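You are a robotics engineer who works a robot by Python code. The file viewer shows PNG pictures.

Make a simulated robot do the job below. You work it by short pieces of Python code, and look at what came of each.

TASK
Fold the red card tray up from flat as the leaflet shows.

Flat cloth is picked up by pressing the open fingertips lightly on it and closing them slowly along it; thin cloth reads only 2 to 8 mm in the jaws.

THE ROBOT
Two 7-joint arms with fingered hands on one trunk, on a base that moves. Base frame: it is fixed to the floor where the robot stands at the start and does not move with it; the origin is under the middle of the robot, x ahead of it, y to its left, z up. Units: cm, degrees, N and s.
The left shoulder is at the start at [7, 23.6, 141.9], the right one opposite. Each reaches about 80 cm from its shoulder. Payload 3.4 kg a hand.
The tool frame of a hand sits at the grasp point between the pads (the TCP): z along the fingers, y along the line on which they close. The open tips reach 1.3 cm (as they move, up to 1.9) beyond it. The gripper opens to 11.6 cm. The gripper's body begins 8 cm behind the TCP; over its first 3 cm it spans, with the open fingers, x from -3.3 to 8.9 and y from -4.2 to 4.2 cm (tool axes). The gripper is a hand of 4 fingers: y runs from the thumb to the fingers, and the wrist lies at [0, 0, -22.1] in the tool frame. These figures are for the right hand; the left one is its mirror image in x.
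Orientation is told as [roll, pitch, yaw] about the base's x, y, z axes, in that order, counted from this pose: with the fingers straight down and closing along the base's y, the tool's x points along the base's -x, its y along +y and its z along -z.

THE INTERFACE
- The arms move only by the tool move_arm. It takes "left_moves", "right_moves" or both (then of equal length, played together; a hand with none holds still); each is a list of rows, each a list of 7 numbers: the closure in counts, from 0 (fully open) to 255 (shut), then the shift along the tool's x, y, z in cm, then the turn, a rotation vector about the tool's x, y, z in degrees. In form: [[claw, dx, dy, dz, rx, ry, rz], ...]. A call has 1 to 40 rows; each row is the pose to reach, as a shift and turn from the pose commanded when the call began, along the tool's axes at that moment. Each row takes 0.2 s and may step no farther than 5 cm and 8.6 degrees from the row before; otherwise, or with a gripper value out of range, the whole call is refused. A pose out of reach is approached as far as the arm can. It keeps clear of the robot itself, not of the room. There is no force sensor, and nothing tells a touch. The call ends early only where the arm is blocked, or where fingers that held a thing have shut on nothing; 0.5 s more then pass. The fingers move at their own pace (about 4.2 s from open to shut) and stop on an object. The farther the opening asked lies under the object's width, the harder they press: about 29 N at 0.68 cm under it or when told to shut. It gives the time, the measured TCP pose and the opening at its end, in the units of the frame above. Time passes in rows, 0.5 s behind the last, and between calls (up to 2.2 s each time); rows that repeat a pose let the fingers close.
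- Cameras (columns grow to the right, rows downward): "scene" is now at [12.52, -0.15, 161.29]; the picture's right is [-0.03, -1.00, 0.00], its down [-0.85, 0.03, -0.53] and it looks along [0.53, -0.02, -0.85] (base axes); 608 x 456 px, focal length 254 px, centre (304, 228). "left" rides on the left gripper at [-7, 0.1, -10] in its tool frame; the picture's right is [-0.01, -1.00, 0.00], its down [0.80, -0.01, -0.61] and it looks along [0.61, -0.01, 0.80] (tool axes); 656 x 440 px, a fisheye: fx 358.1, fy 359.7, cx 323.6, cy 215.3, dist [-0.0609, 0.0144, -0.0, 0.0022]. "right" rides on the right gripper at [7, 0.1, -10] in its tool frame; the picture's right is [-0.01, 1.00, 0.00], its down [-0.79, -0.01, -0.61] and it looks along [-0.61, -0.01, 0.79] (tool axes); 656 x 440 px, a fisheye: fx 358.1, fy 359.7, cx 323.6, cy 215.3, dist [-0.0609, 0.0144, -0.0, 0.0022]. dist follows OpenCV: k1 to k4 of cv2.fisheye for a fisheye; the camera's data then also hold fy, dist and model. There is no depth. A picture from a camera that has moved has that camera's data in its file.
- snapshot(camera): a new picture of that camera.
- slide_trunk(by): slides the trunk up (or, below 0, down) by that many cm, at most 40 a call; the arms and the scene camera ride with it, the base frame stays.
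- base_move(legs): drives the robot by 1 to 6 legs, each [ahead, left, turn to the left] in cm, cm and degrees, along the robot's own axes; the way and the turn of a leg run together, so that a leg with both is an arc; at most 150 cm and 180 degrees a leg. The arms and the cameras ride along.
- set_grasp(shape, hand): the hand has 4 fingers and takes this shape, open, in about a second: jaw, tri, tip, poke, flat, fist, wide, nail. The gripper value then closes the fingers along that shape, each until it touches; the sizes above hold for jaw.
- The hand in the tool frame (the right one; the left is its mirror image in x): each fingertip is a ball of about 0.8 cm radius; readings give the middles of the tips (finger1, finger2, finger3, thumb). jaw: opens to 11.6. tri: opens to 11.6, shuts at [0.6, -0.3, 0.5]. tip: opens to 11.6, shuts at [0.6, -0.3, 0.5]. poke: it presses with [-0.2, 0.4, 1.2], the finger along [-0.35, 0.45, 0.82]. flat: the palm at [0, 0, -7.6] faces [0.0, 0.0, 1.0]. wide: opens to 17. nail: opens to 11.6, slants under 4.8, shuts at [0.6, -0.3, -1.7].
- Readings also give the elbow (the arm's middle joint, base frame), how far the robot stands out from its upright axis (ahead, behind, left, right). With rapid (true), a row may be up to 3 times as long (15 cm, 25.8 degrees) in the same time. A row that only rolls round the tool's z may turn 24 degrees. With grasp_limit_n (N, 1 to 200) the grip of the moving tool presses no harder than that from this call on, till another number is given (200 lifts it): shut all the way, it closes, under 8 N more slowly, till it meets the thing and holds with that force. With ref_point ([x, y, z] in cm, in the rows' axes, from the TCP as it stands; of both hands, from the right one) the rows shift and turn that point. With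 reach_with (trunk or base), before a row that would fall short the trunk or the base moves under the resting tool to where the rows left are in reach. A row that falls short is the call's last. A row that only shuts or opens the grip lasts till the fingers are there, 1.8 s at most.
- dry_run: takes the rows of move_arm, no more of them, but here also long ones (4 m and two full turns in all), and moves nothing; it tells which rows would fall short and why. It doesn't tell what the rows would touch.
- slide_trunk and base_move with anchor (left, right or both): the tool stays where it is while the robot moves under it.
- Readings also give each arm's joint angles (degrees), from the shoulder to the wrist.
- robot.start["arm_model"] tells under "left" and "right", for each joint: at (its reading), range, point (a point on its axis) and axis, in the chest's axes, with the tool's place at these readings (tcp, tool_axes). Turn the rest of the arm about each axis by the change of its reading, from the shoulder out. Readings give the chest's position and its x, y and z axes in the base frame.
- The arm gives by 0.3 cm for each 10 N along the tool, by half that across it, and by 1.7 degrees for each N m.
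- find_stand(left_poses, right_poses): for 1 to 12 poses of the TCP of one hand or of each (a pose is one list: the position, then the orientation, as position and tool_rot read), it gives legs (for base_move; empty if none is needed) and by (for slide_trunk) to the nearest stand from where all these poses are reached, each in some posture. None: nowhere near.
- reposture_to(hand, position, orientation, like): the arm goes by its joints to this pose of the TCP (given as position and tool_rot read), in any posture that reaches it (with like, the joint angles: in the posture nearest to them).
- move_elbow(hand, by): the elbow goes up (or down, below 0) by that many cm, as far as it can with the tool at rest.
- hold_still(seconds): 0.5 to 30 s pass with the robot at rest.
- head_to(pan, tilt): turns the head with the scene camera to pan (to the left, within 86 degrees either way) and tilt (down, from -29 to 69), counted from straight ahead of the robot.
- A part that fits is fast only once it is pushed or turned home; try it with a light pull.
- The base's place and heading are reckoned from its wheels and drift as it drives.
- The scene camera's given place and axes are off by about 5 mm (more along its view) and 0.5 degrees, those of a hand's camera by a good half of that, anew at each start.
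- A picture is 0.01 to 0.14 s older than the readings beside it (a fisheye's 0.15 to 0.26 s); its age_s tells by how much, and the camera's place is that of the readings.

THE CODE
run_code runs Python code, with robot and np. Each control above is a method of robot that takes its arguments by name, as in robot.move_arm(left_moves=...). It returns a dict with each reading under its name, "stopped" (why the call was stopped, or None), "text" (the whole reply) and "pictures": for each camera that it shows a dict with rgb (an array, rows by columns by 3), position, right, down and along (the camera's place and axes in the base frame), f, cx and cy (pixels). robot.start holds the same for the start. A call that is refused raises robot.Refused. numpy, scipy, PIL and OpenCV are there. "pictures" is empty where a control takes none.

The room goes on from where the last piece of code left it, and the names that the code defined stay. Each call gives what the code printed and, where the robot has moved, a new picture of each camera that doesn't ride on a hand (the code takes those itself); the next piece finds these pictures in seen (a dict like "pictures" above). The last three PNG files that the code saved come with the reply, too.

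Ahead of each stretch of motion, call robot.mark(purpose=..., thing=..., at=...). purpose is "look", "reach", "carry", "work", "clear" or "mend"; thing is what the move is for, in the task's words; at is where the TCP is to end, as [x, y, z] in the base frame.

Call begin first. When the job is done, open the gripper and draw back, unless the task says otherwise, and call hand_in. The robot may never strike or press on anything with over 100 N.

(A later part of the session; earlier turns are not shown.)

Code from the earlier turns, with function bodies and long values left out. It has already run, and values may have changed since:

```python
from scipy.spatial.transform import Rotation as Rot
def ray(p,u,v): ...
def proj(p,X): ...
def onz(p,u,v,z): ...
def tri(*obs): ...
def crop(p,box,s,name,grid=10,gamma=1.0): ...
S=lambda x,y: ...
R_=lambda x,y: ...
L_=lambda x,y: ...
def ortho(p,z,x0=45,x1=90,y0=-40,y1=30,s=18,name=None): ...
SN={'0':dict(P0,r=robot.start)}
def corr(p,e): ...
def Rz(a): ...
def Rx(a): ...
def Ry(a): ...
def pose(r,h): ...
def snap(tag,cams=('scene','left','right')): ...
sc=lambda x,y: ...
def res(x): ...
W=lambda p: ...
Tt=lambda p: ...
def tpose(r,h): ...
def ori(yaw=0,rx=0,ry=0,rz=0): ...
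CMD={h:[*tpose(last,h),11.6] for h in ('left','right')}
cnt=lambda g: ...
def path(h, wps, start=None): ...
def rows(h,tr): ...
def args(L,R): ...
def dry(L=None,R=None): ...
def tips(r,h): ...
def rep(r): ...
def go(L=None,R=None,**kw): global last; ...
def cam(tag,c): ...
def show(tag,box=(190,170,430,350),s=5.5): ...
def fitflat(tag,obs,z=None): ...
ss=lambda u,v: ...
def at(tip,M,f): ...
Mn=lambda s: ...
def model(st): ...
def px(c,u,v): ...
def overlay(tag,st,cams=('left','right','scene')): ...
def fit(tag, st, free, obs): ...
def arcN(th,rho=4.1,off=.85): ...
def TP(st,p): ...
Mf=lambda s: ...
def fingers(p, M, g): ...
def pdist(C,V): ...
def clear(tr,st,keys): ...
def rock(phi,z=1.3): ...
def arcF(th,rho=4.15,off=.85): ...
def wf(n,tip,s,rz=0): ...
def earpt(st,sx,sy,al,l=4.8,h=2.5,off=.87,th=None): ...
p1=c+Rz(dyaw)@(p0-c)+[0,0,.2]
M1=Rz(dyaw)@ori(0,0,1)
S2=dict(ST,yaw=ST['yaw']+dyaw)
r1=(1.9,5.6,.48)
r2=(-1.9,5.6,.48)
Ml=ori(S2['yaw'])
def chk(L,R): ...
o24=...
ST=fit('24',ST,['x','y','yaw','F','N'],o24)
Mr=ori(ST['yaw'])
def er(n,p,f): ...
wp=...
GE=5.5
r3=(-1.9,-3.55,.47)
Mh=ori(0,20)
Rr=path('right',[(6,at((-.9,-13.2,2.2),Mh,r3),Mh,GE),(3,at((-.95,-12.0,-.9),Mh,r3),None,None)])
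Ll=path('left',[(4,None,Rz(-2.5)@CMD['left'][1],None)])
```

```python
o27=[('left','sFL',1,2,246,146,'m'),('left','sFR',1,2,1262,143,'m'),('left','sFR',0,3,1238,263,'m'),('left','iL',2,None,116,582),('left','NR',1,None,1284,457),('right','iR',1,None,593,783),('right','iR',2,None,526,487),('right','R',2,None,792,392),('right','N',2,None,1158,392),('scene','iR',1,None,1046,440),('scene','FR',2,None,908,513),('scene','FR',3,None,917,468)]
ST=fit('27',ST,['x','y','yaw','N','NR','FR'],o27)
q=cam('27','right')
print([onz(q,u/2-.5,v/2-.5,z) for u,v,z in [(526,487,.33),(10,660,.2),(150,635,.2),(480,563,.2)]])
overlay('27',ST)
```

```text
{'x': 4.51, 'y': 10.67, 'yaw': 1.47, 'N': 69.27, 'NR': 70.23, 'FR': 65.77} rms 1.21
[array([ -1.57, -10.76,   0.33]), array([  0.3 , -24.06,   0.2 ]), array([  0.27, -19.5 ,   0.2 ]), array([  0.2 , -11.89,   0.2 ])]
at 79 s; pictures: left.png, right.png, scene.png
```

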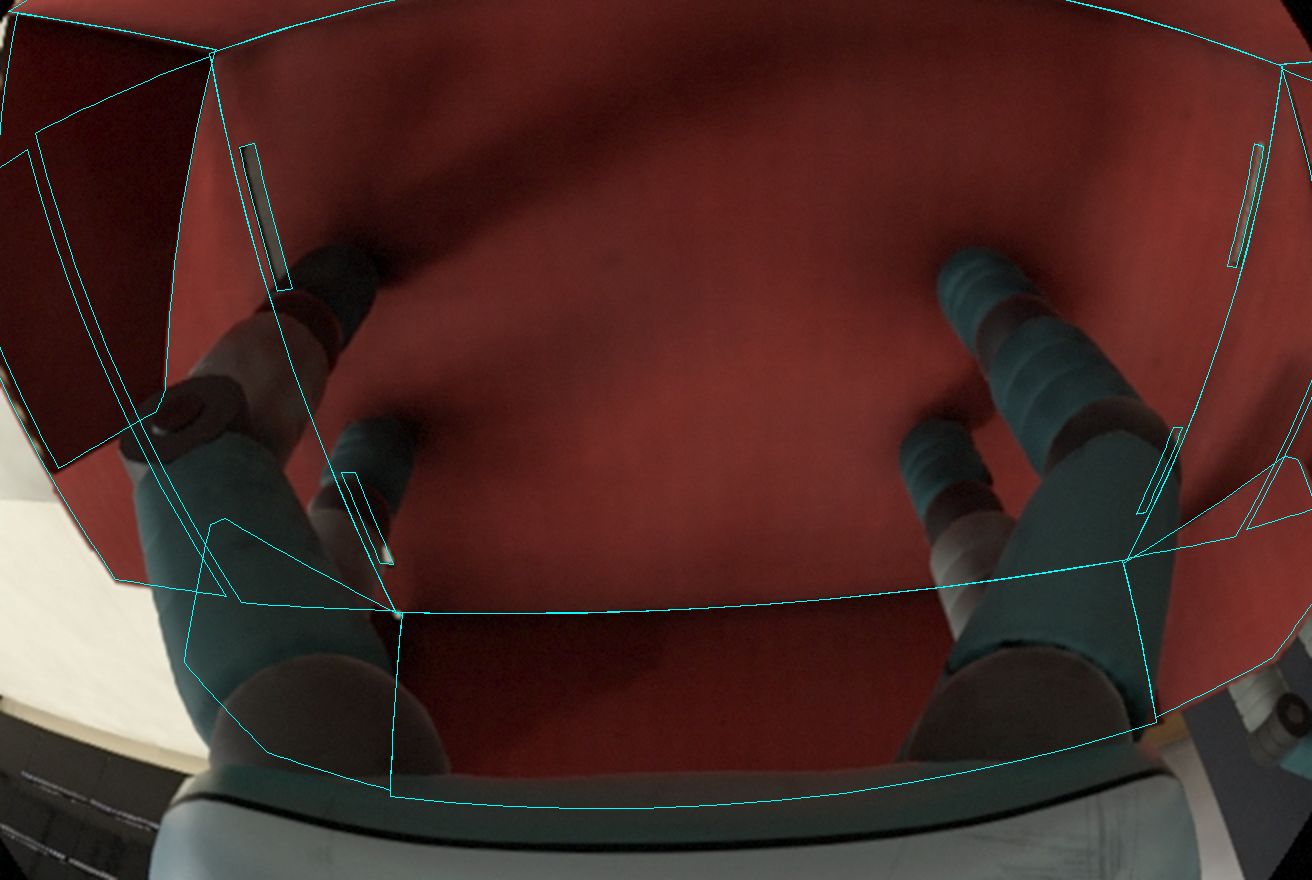

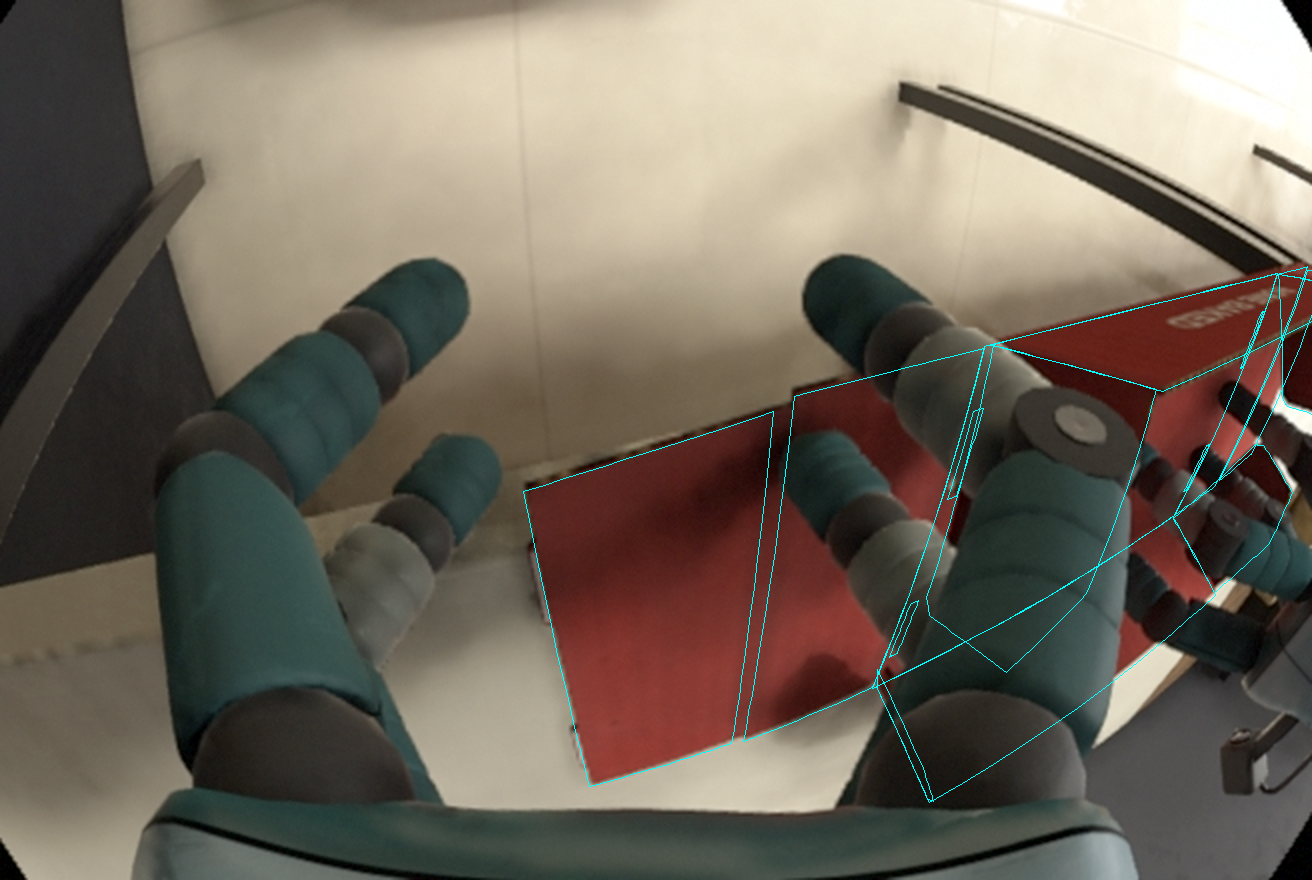

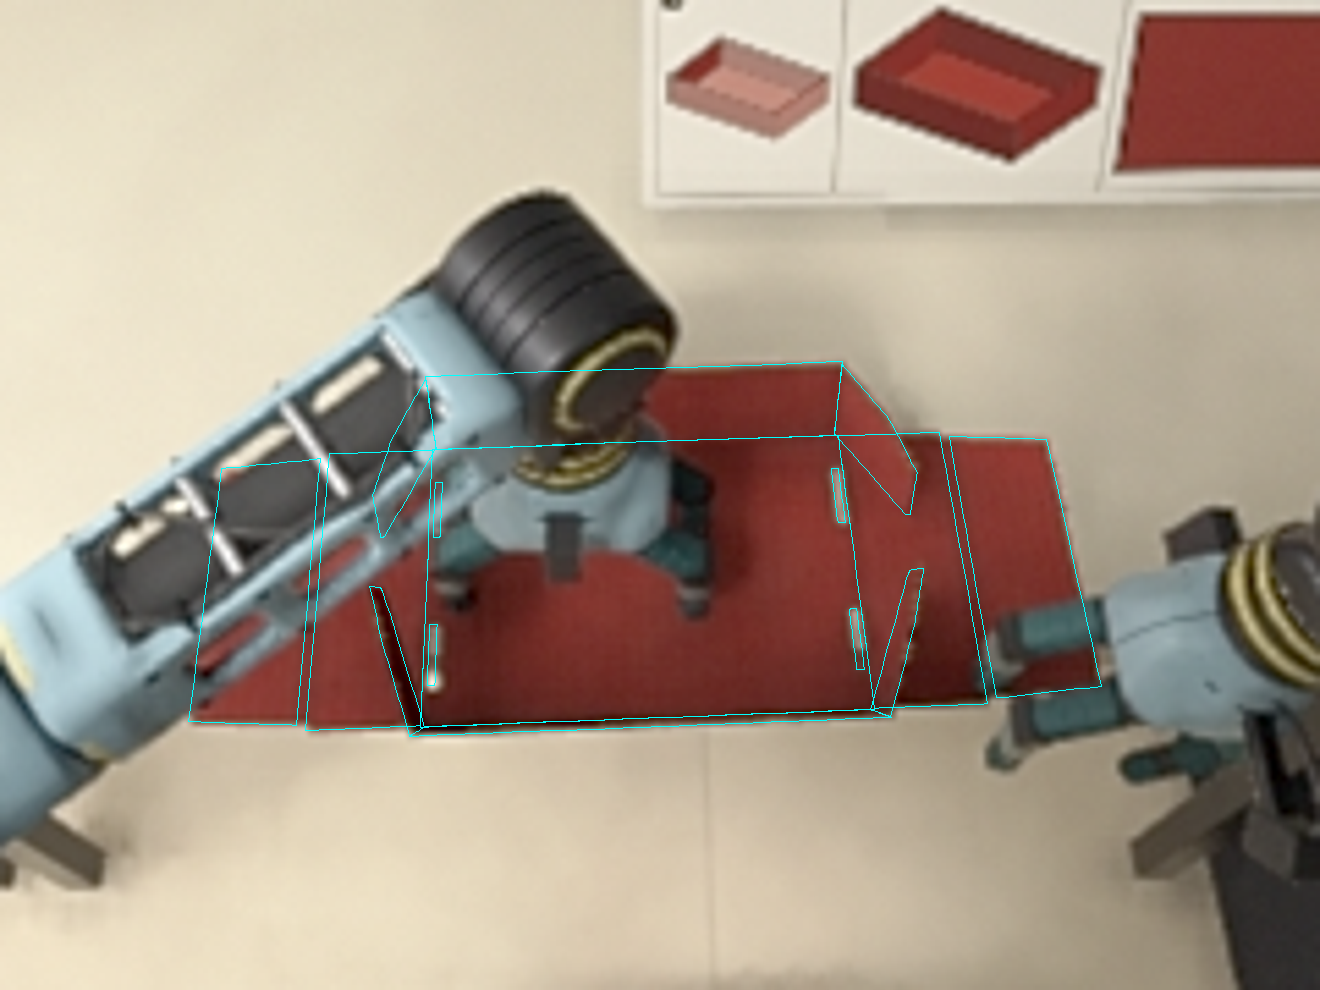

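```python
def endpt(st,sy,X,psi,rho,off=.85):
    t=np.radians(psi); return TP(st,(X,sy*(10.55+rho*np.cos(t)+off*np.sin(t)),.33+rho*np.sin(t)-off*np.cos(t)))
def re(n,p,tilt,g,yaw=0): M=ori(0,tilt,0,yaw); return (n,at(p,M,(-1.9,-g/2-.8,.47)),M,g)
Rr=path('right',[re(3,(-.72,-10.7,-.9),27,5.5),re(2,(-.7,-10.1,.4),29,5.5),re(2,(-.3,-9.6,2.0),29,5.5),re(3,endpt(ST,-1,-2.6,36,9.1),28,5.2,.5),re(3,endpt(ST,-1,.4,58,8.3),26,4.8,1),re(3,endpt(ST,-1,1.9,78,7.6),24,4.4,1.5)])
chk(None,Rr);clear(Rr,ST,['NR','FR'])
robot.mark(purpose='work',thing='right end wall of the red card tray',at=W(Rr[-1][0]).tolist())
go(None,Rr); show('28')
```

```text
left max step 0.0 0.0
right max step 1.55 2.33
hands apart [12.6, 12.5, 12.2, 11.8, 11.5, 11.3, 11.0, 10.6, 10.1, 9.5, 9.0, 8.5, 7.8, 7.0, 6.1, 5.3, 5.0]
NR [3.2, 2.9, 2.7, 2.4, 2.1, 1.7, 1.3, 0.8, 0.9, 1.7, 2.0, 2.8, 2.6, 1.7, 1.2, 1.2]
FR [6.9, 6.7, 6.6, 6.5, 6.5, 6.5, 6.5, 6.1, 5.5, 4.9, 4.6, 3.9, 2.8, 1.9, 1.4, 1.4]
t 82.6 stopped None trunk [-73.5, 20.5]
left pos [ 4.6  13.71  1.59] err [-0.08 -0.47  0.49] rot err [-0.01 -0.2   0.41] gap 9.62 elbow [-14.18  37.92  21.05] 
  J [25.1, 9.7, -53.8, 93.1, 25.9, -99.8, 141.5] 
  tips [[6.79, 19.2, 1.08], [2.96, 19.51, 1.07], [2.44, 8.18, 1.09], [6.29, 8.05, 1.08]] 
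  tool [[-1.94, 5.58, 0.52], [1.9, 5.72, 0.52], [1.91, -5.62, 0.5], [-1.94, -5.58, 0.52]]
right pos [4.85 0.2  9.38] err [ 0.08 -0.06  0.15] rot err [-0.1  0.1 -0.2] gap 4.47 elbow [-20.46 -22.47  20.54] 
  J [8.0, 24.8, -20.5, 116.1, 49.2, -99.4, -54.5] 
  tips [[2.88, 3.15, 10.19], [6.66, 3.18, 10.22], [6.83, -2.45, 7.61], [3.02, -2.4, 7.68]] 
  tool [[1.91, 3.06, 0.48], [-1.87, 3.02, 0.42], [-1.92, -3.18, 0.52], [1.89, -3.03, 0.52]]
at 83 s; pictures: scene, left.png, right.png, scene.png
```

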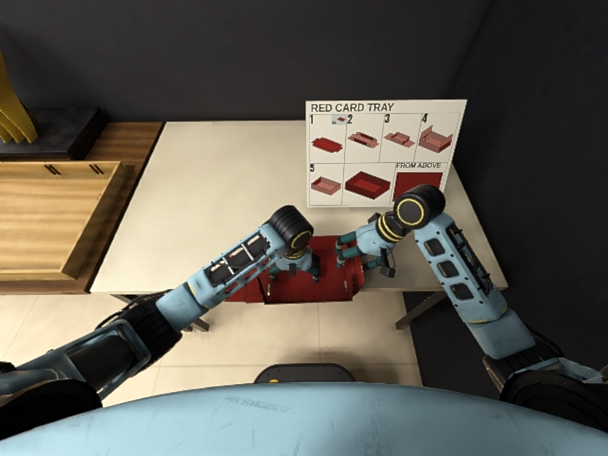

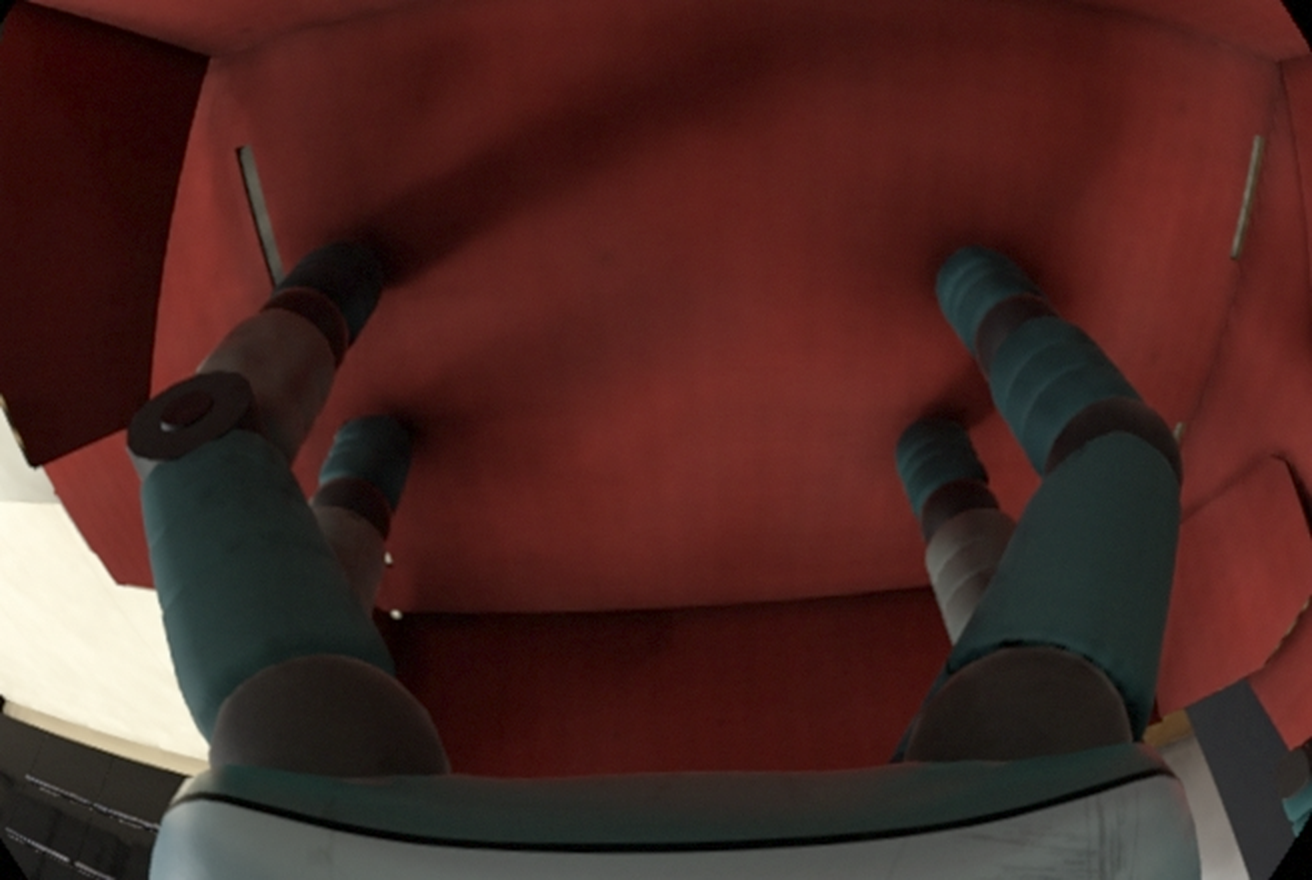

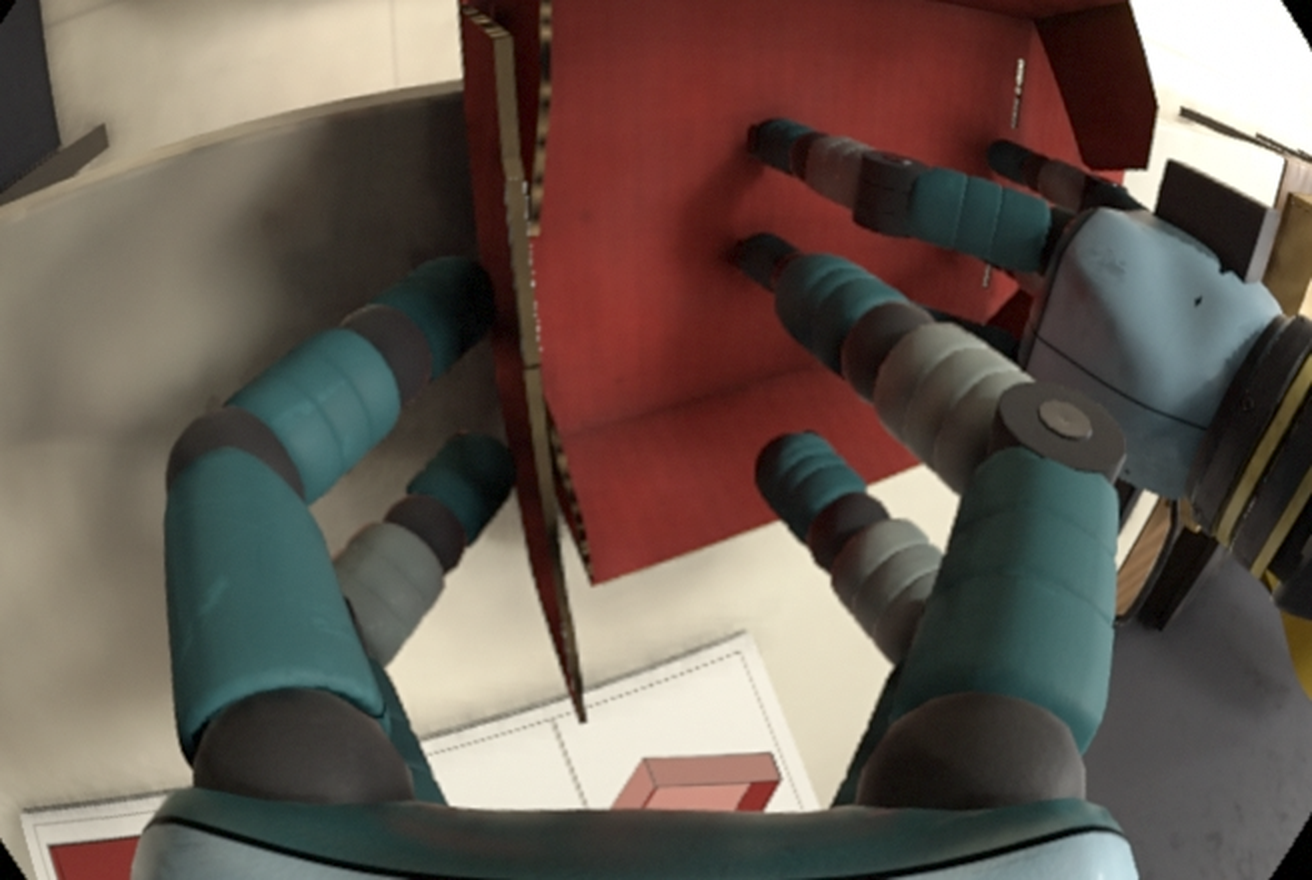

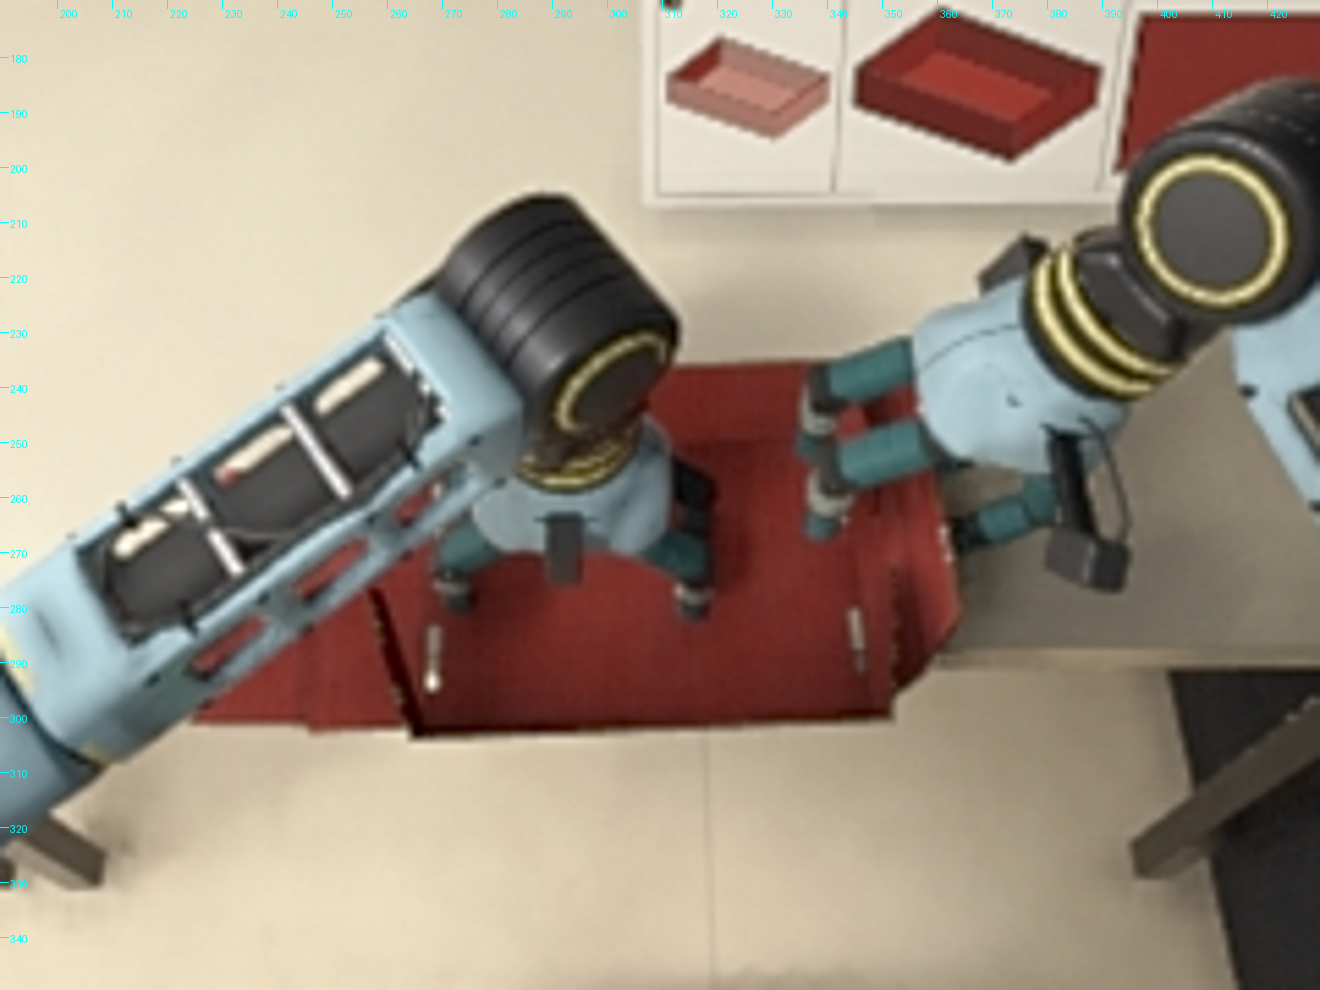

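```python
s28=fit('28',dict(ST,R=72,iR=15,NR=80,FR=80),['R','iR'],[('right','iR',1,None,584,721),('right','iR',2,None,502,36),('right','R',2,None,463,3),('left','R',2,None,1295,750)])
Rr=path('right',[re(3,endpt(ST,-1,1.9,92,6.8),22,4.4,1.5),re(2,endpt(ST,-1,1.9,102,6.5),21,4.4,1.5),(1,None,None,None)])
chk(None,Rr)
go(None,Rr); show('29')
```

```text
{'R': 73.58, 'iR': 11.34} rms 14.73
left max step 0.0 0.0
right max step 0.79 0.67
hands apart [5.0, 4.7, 3.9, 3.2, 2.5, 2.0, 2.0]
t 84.5 stopped None trunk [-73.5, 20.5]
left pos [ 4.83 13.87  1.62] err [ 0.15 -0.31  0.52] rot err [-0.   -0.1   0.41] gap 9.71 elbow [-14.23  37.82  21.16] 
  J [25.1, 9.7, -53.8, 93.0, 25.9, -99.9, 141.5] 
  tips [[6.97, 19.52, 1.14], [3.13, 19.64, 1.03], [2.66, 8.35, 1.12], [6.51, 8.21, 1.11]] 
  tool [[-1.89, 5.74, 0.49], [1.96, 5.68, 0.59], [1.91, -5.62, 0.5], [-1.94, -5.58, 0.52]]
right pos [4.7  3.32 8.44] err [0.   0.04 0.06] rot err [ 0.  -0.  -0.1] gap 4.25 elbow [-19.64 -20.27  19.84] 
  J [10.1, 20.7, -26.4, 114.6, 42.6, -100.0, -51.2] 
  tips [[2.72, 6.3, 9.09], [6.5, 6.33, 9.13], [6.7, 0.73, 6.91], [2.87, 0.63, 6.87]] 
  tool [[1.91, 3.06, 0.48], [-1.87, 3.02, 0.42], [-1.94, -3.01, 0.49], [1.89, -3.03, 0.52]]
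at 84 s; pictures: scene, left.png, right.png, scene.png
```

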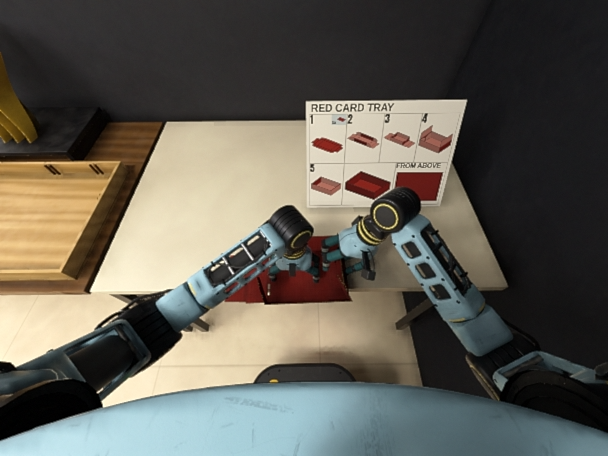

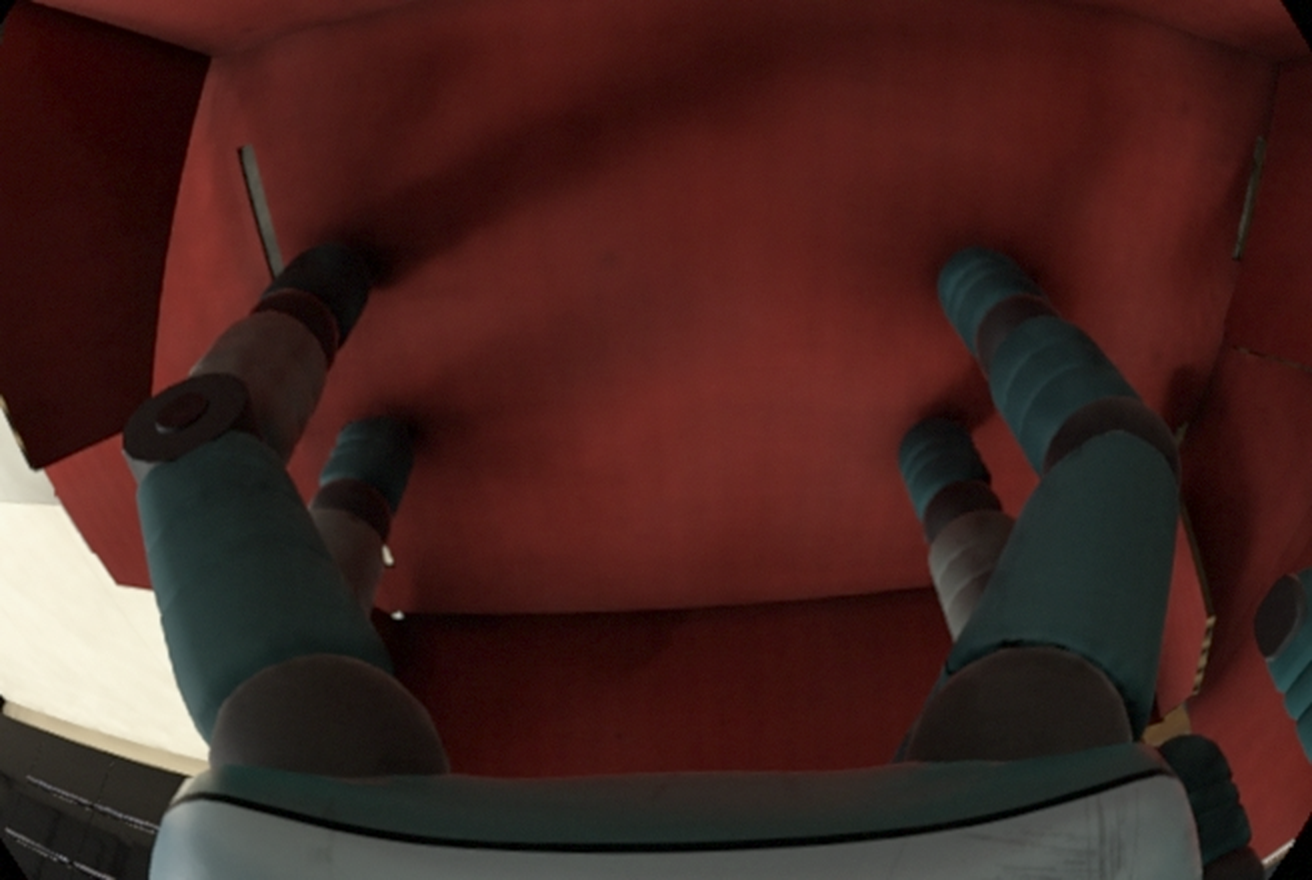

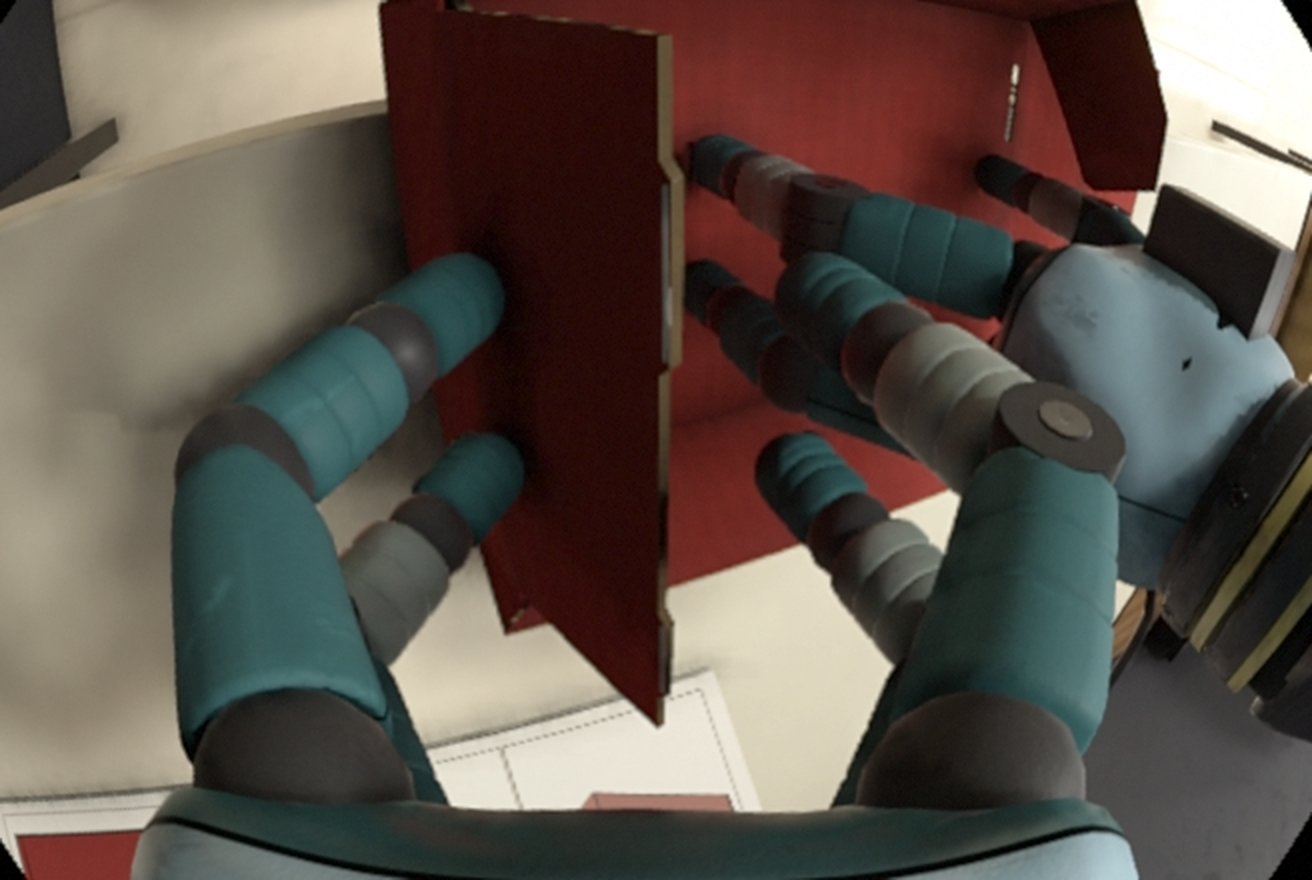

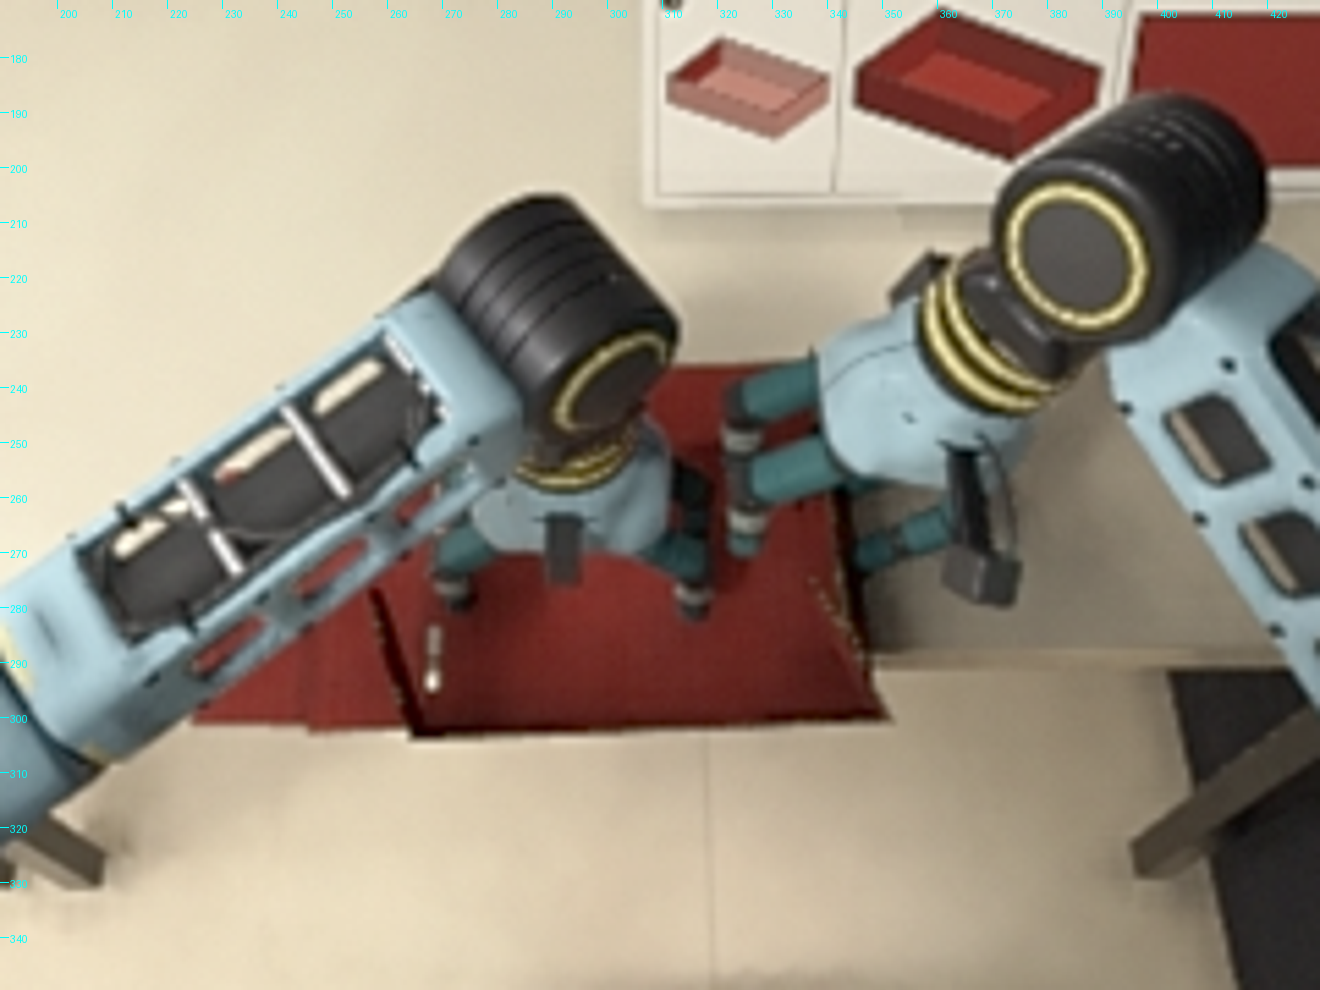

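```python
s29=fit('29',dict(ST,R=98,iR=15,NR=110,FR=110),['R','iR','NR','N','F','FL'],[('right','iR',1,None,659,725),('right','iR',2,None,664,37),('right','F',2,None,508,634),('right','R',0,1,440,410),('left','NR',3,None,1213,618),('left','N',2,None,1157,722),('left','FL',3,None,33,468)][:3]+[('left','NR',3,None,1213,618),('left','N',2,None,1157,722),('left','FL',3,None,33,468),('left','R',2,None,1186,708)])
overlay('29',s29)
crop(SN['29']['left'],(556,150,656,400),4,'scene.png',gamma=.5)
```

```text
{'R': 97.37, 'iR': 15.41, 'NR': 112.98, 'N': 67.2, 'F': 63.39, 'FL': 74.47} rms 0.99
at 84 s; pictures: left.png, right.png, scene.png
```

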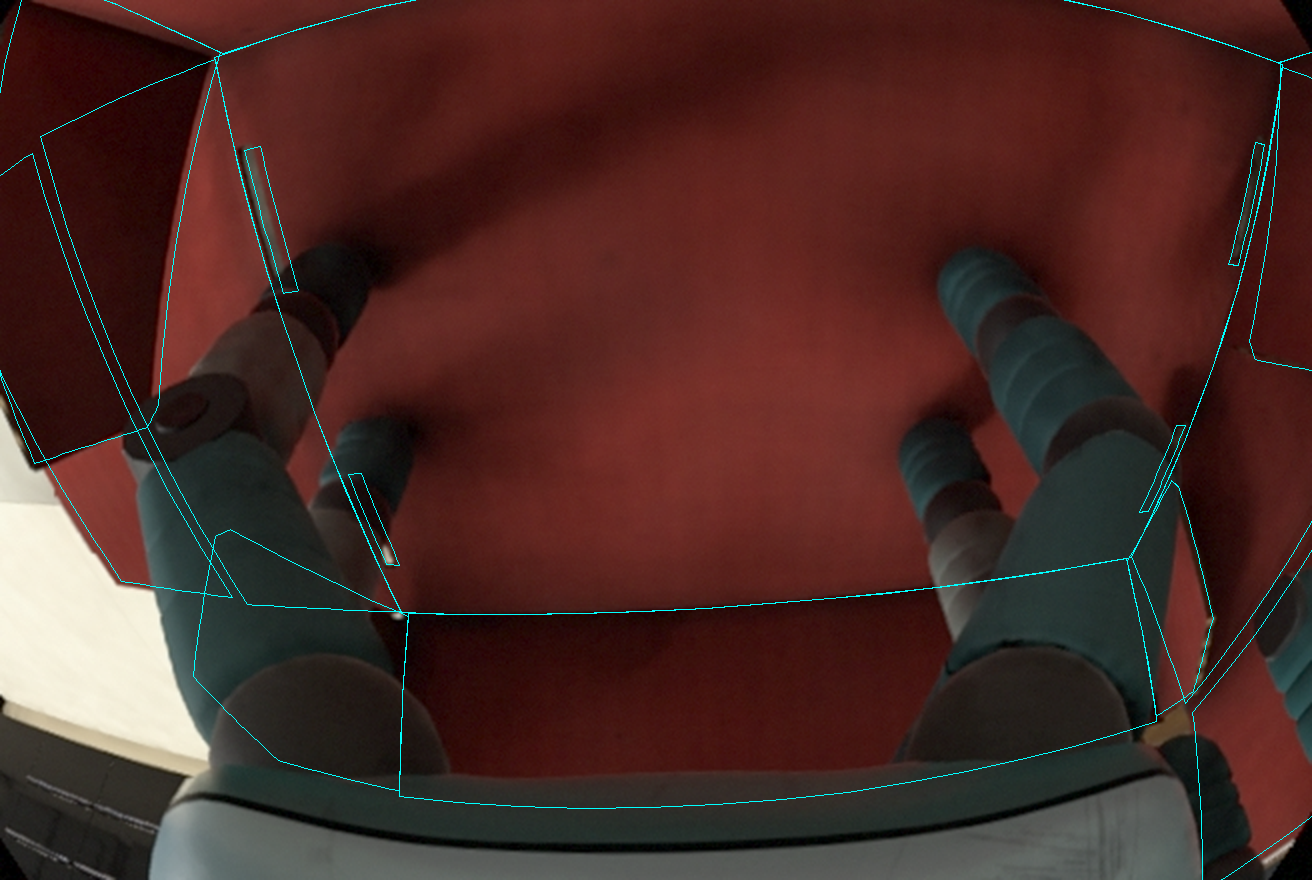

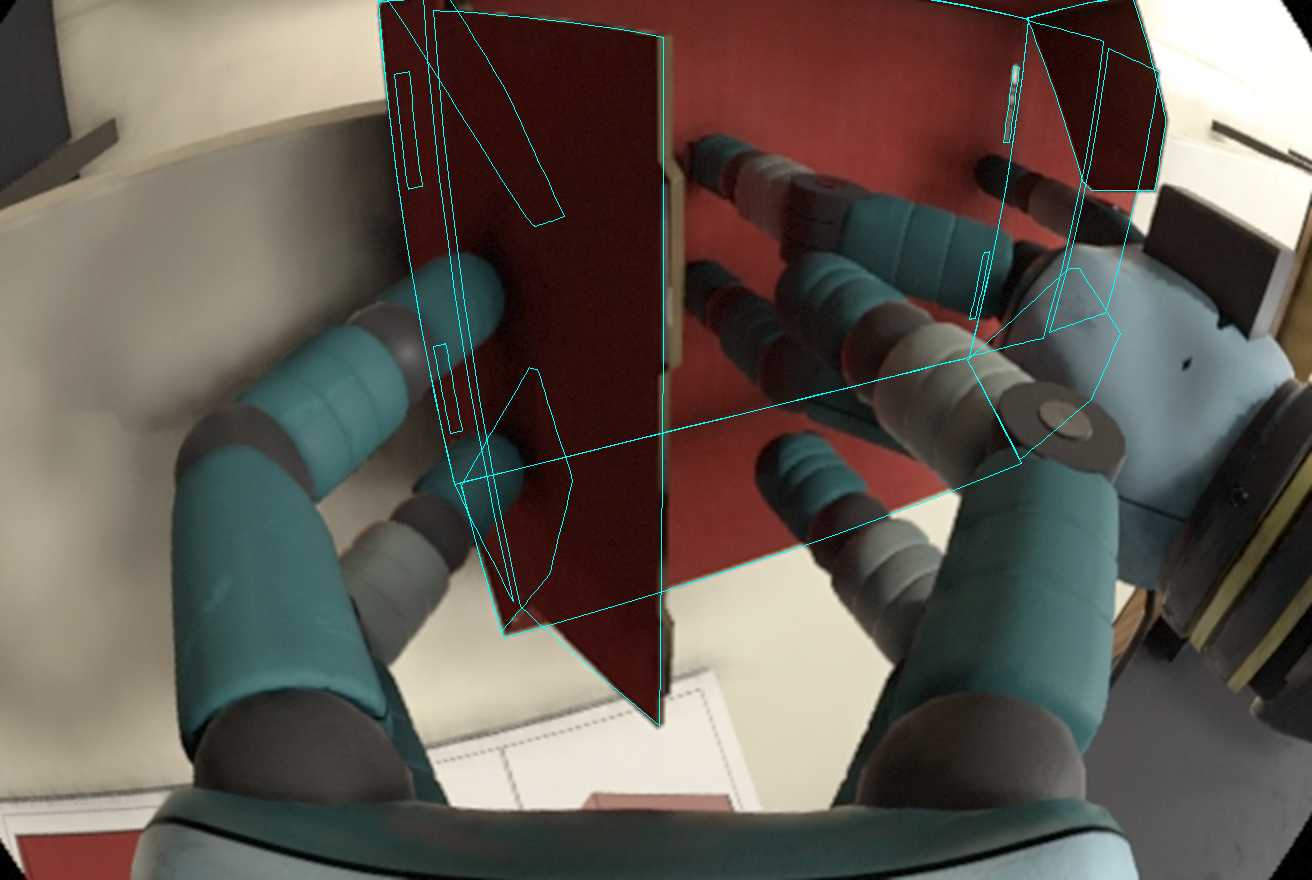

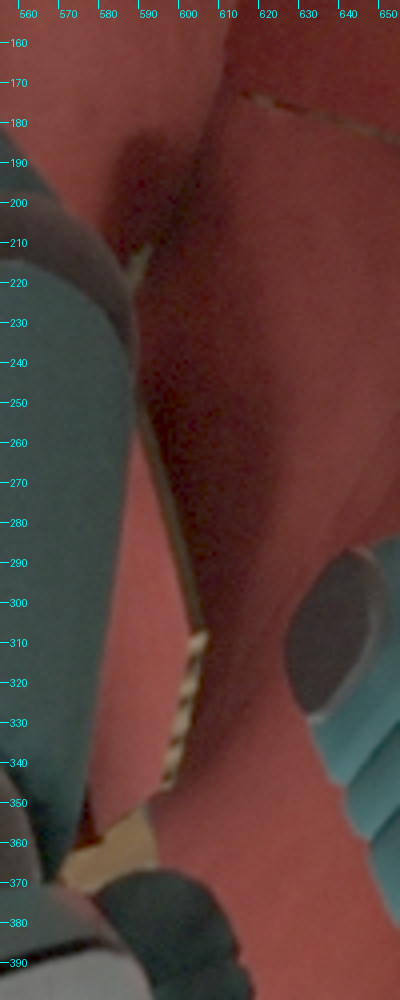

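```python
ST.update(N=67,F=64,FL=73,NR=78,FR=78,R=55,iR=12)
def le(n,p,tilt,g,yaw=0): M=ori(0,-tilt,0,yaw); return (n,at(p,M,(-1.9,g/2+.8,.47)),M,g)
Mr=ori(ST['yaw'])
Rr=path('right',[re(3,endpt(ST,-1,1.9,75,7.6),22,5,1.5),re(3,endpt(ST,-1,1.9,55,10.0),20,6,1.5),re(2,TP(ST,(1.9,-17.6,11.8)),16,7,1.5)])
robot.mark(purpose='clear',thing='right end wall of the red card tray',at=W(Rr[-1][0]).tolist())
chk(None,Rr)
go(None,Rr); show('30')
```

```text
left max step 0.0 0.0
right max step 1.93 2.0
hands apart [2.0, 2.5, 3.6, 4.7, 5.7, 6.8, 7.3, 7.6, 6.8]
t 86.8 stopped None trunk [-73.5, 20.5]
left pos [ 4.82 13.86  1.64] err [ 0.14 -0.32  0.54] rot err [-0.01 -0.2   0.41] gap 9.62 elbow [-14.4   37.64  20.94] 
  J [25.1, 9.8, -53.8, 93.1, 25.9, -99.9, 141.5] 
  tips [[6.96, 19.36, 1.27], [3.12, 19.62, 1.05], [2.66, 8.33, 1.14], [6.5, 8.2, 1.13]] 
  tool [[-1.89, 5.59, 0.38], [1.96, 5.68, 0.59], [1.91, -5.62, 0.5], [-1.94, -5.58, 0.52]]
right pos [ 4.72 -2.98 13.7 ] err [-0.14 -0.06  0.26] rot err [-0.  -0.  -0.3] gap 6.91 elbow [-17.56 -26.28  23.71] 
  J [16.9, 34.6, -25.2, 121.3, 55.6, -104.9, -45.0] 
  tips [[2.7, 1.23, 14.52], [6.55, 1.17, 14.5], [6.75, -6.85, 12.07], [2.93, -7.03, 12.04]] 
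  tool [[1.93, 4.31, 0.39], [-1.92, 4.17, 0.37], [-1.95, -4.21, 0.49], [1.87, -4.31, 0.49]]
at 87 s; pictures: scene, left.png, right.png, scene.png
```

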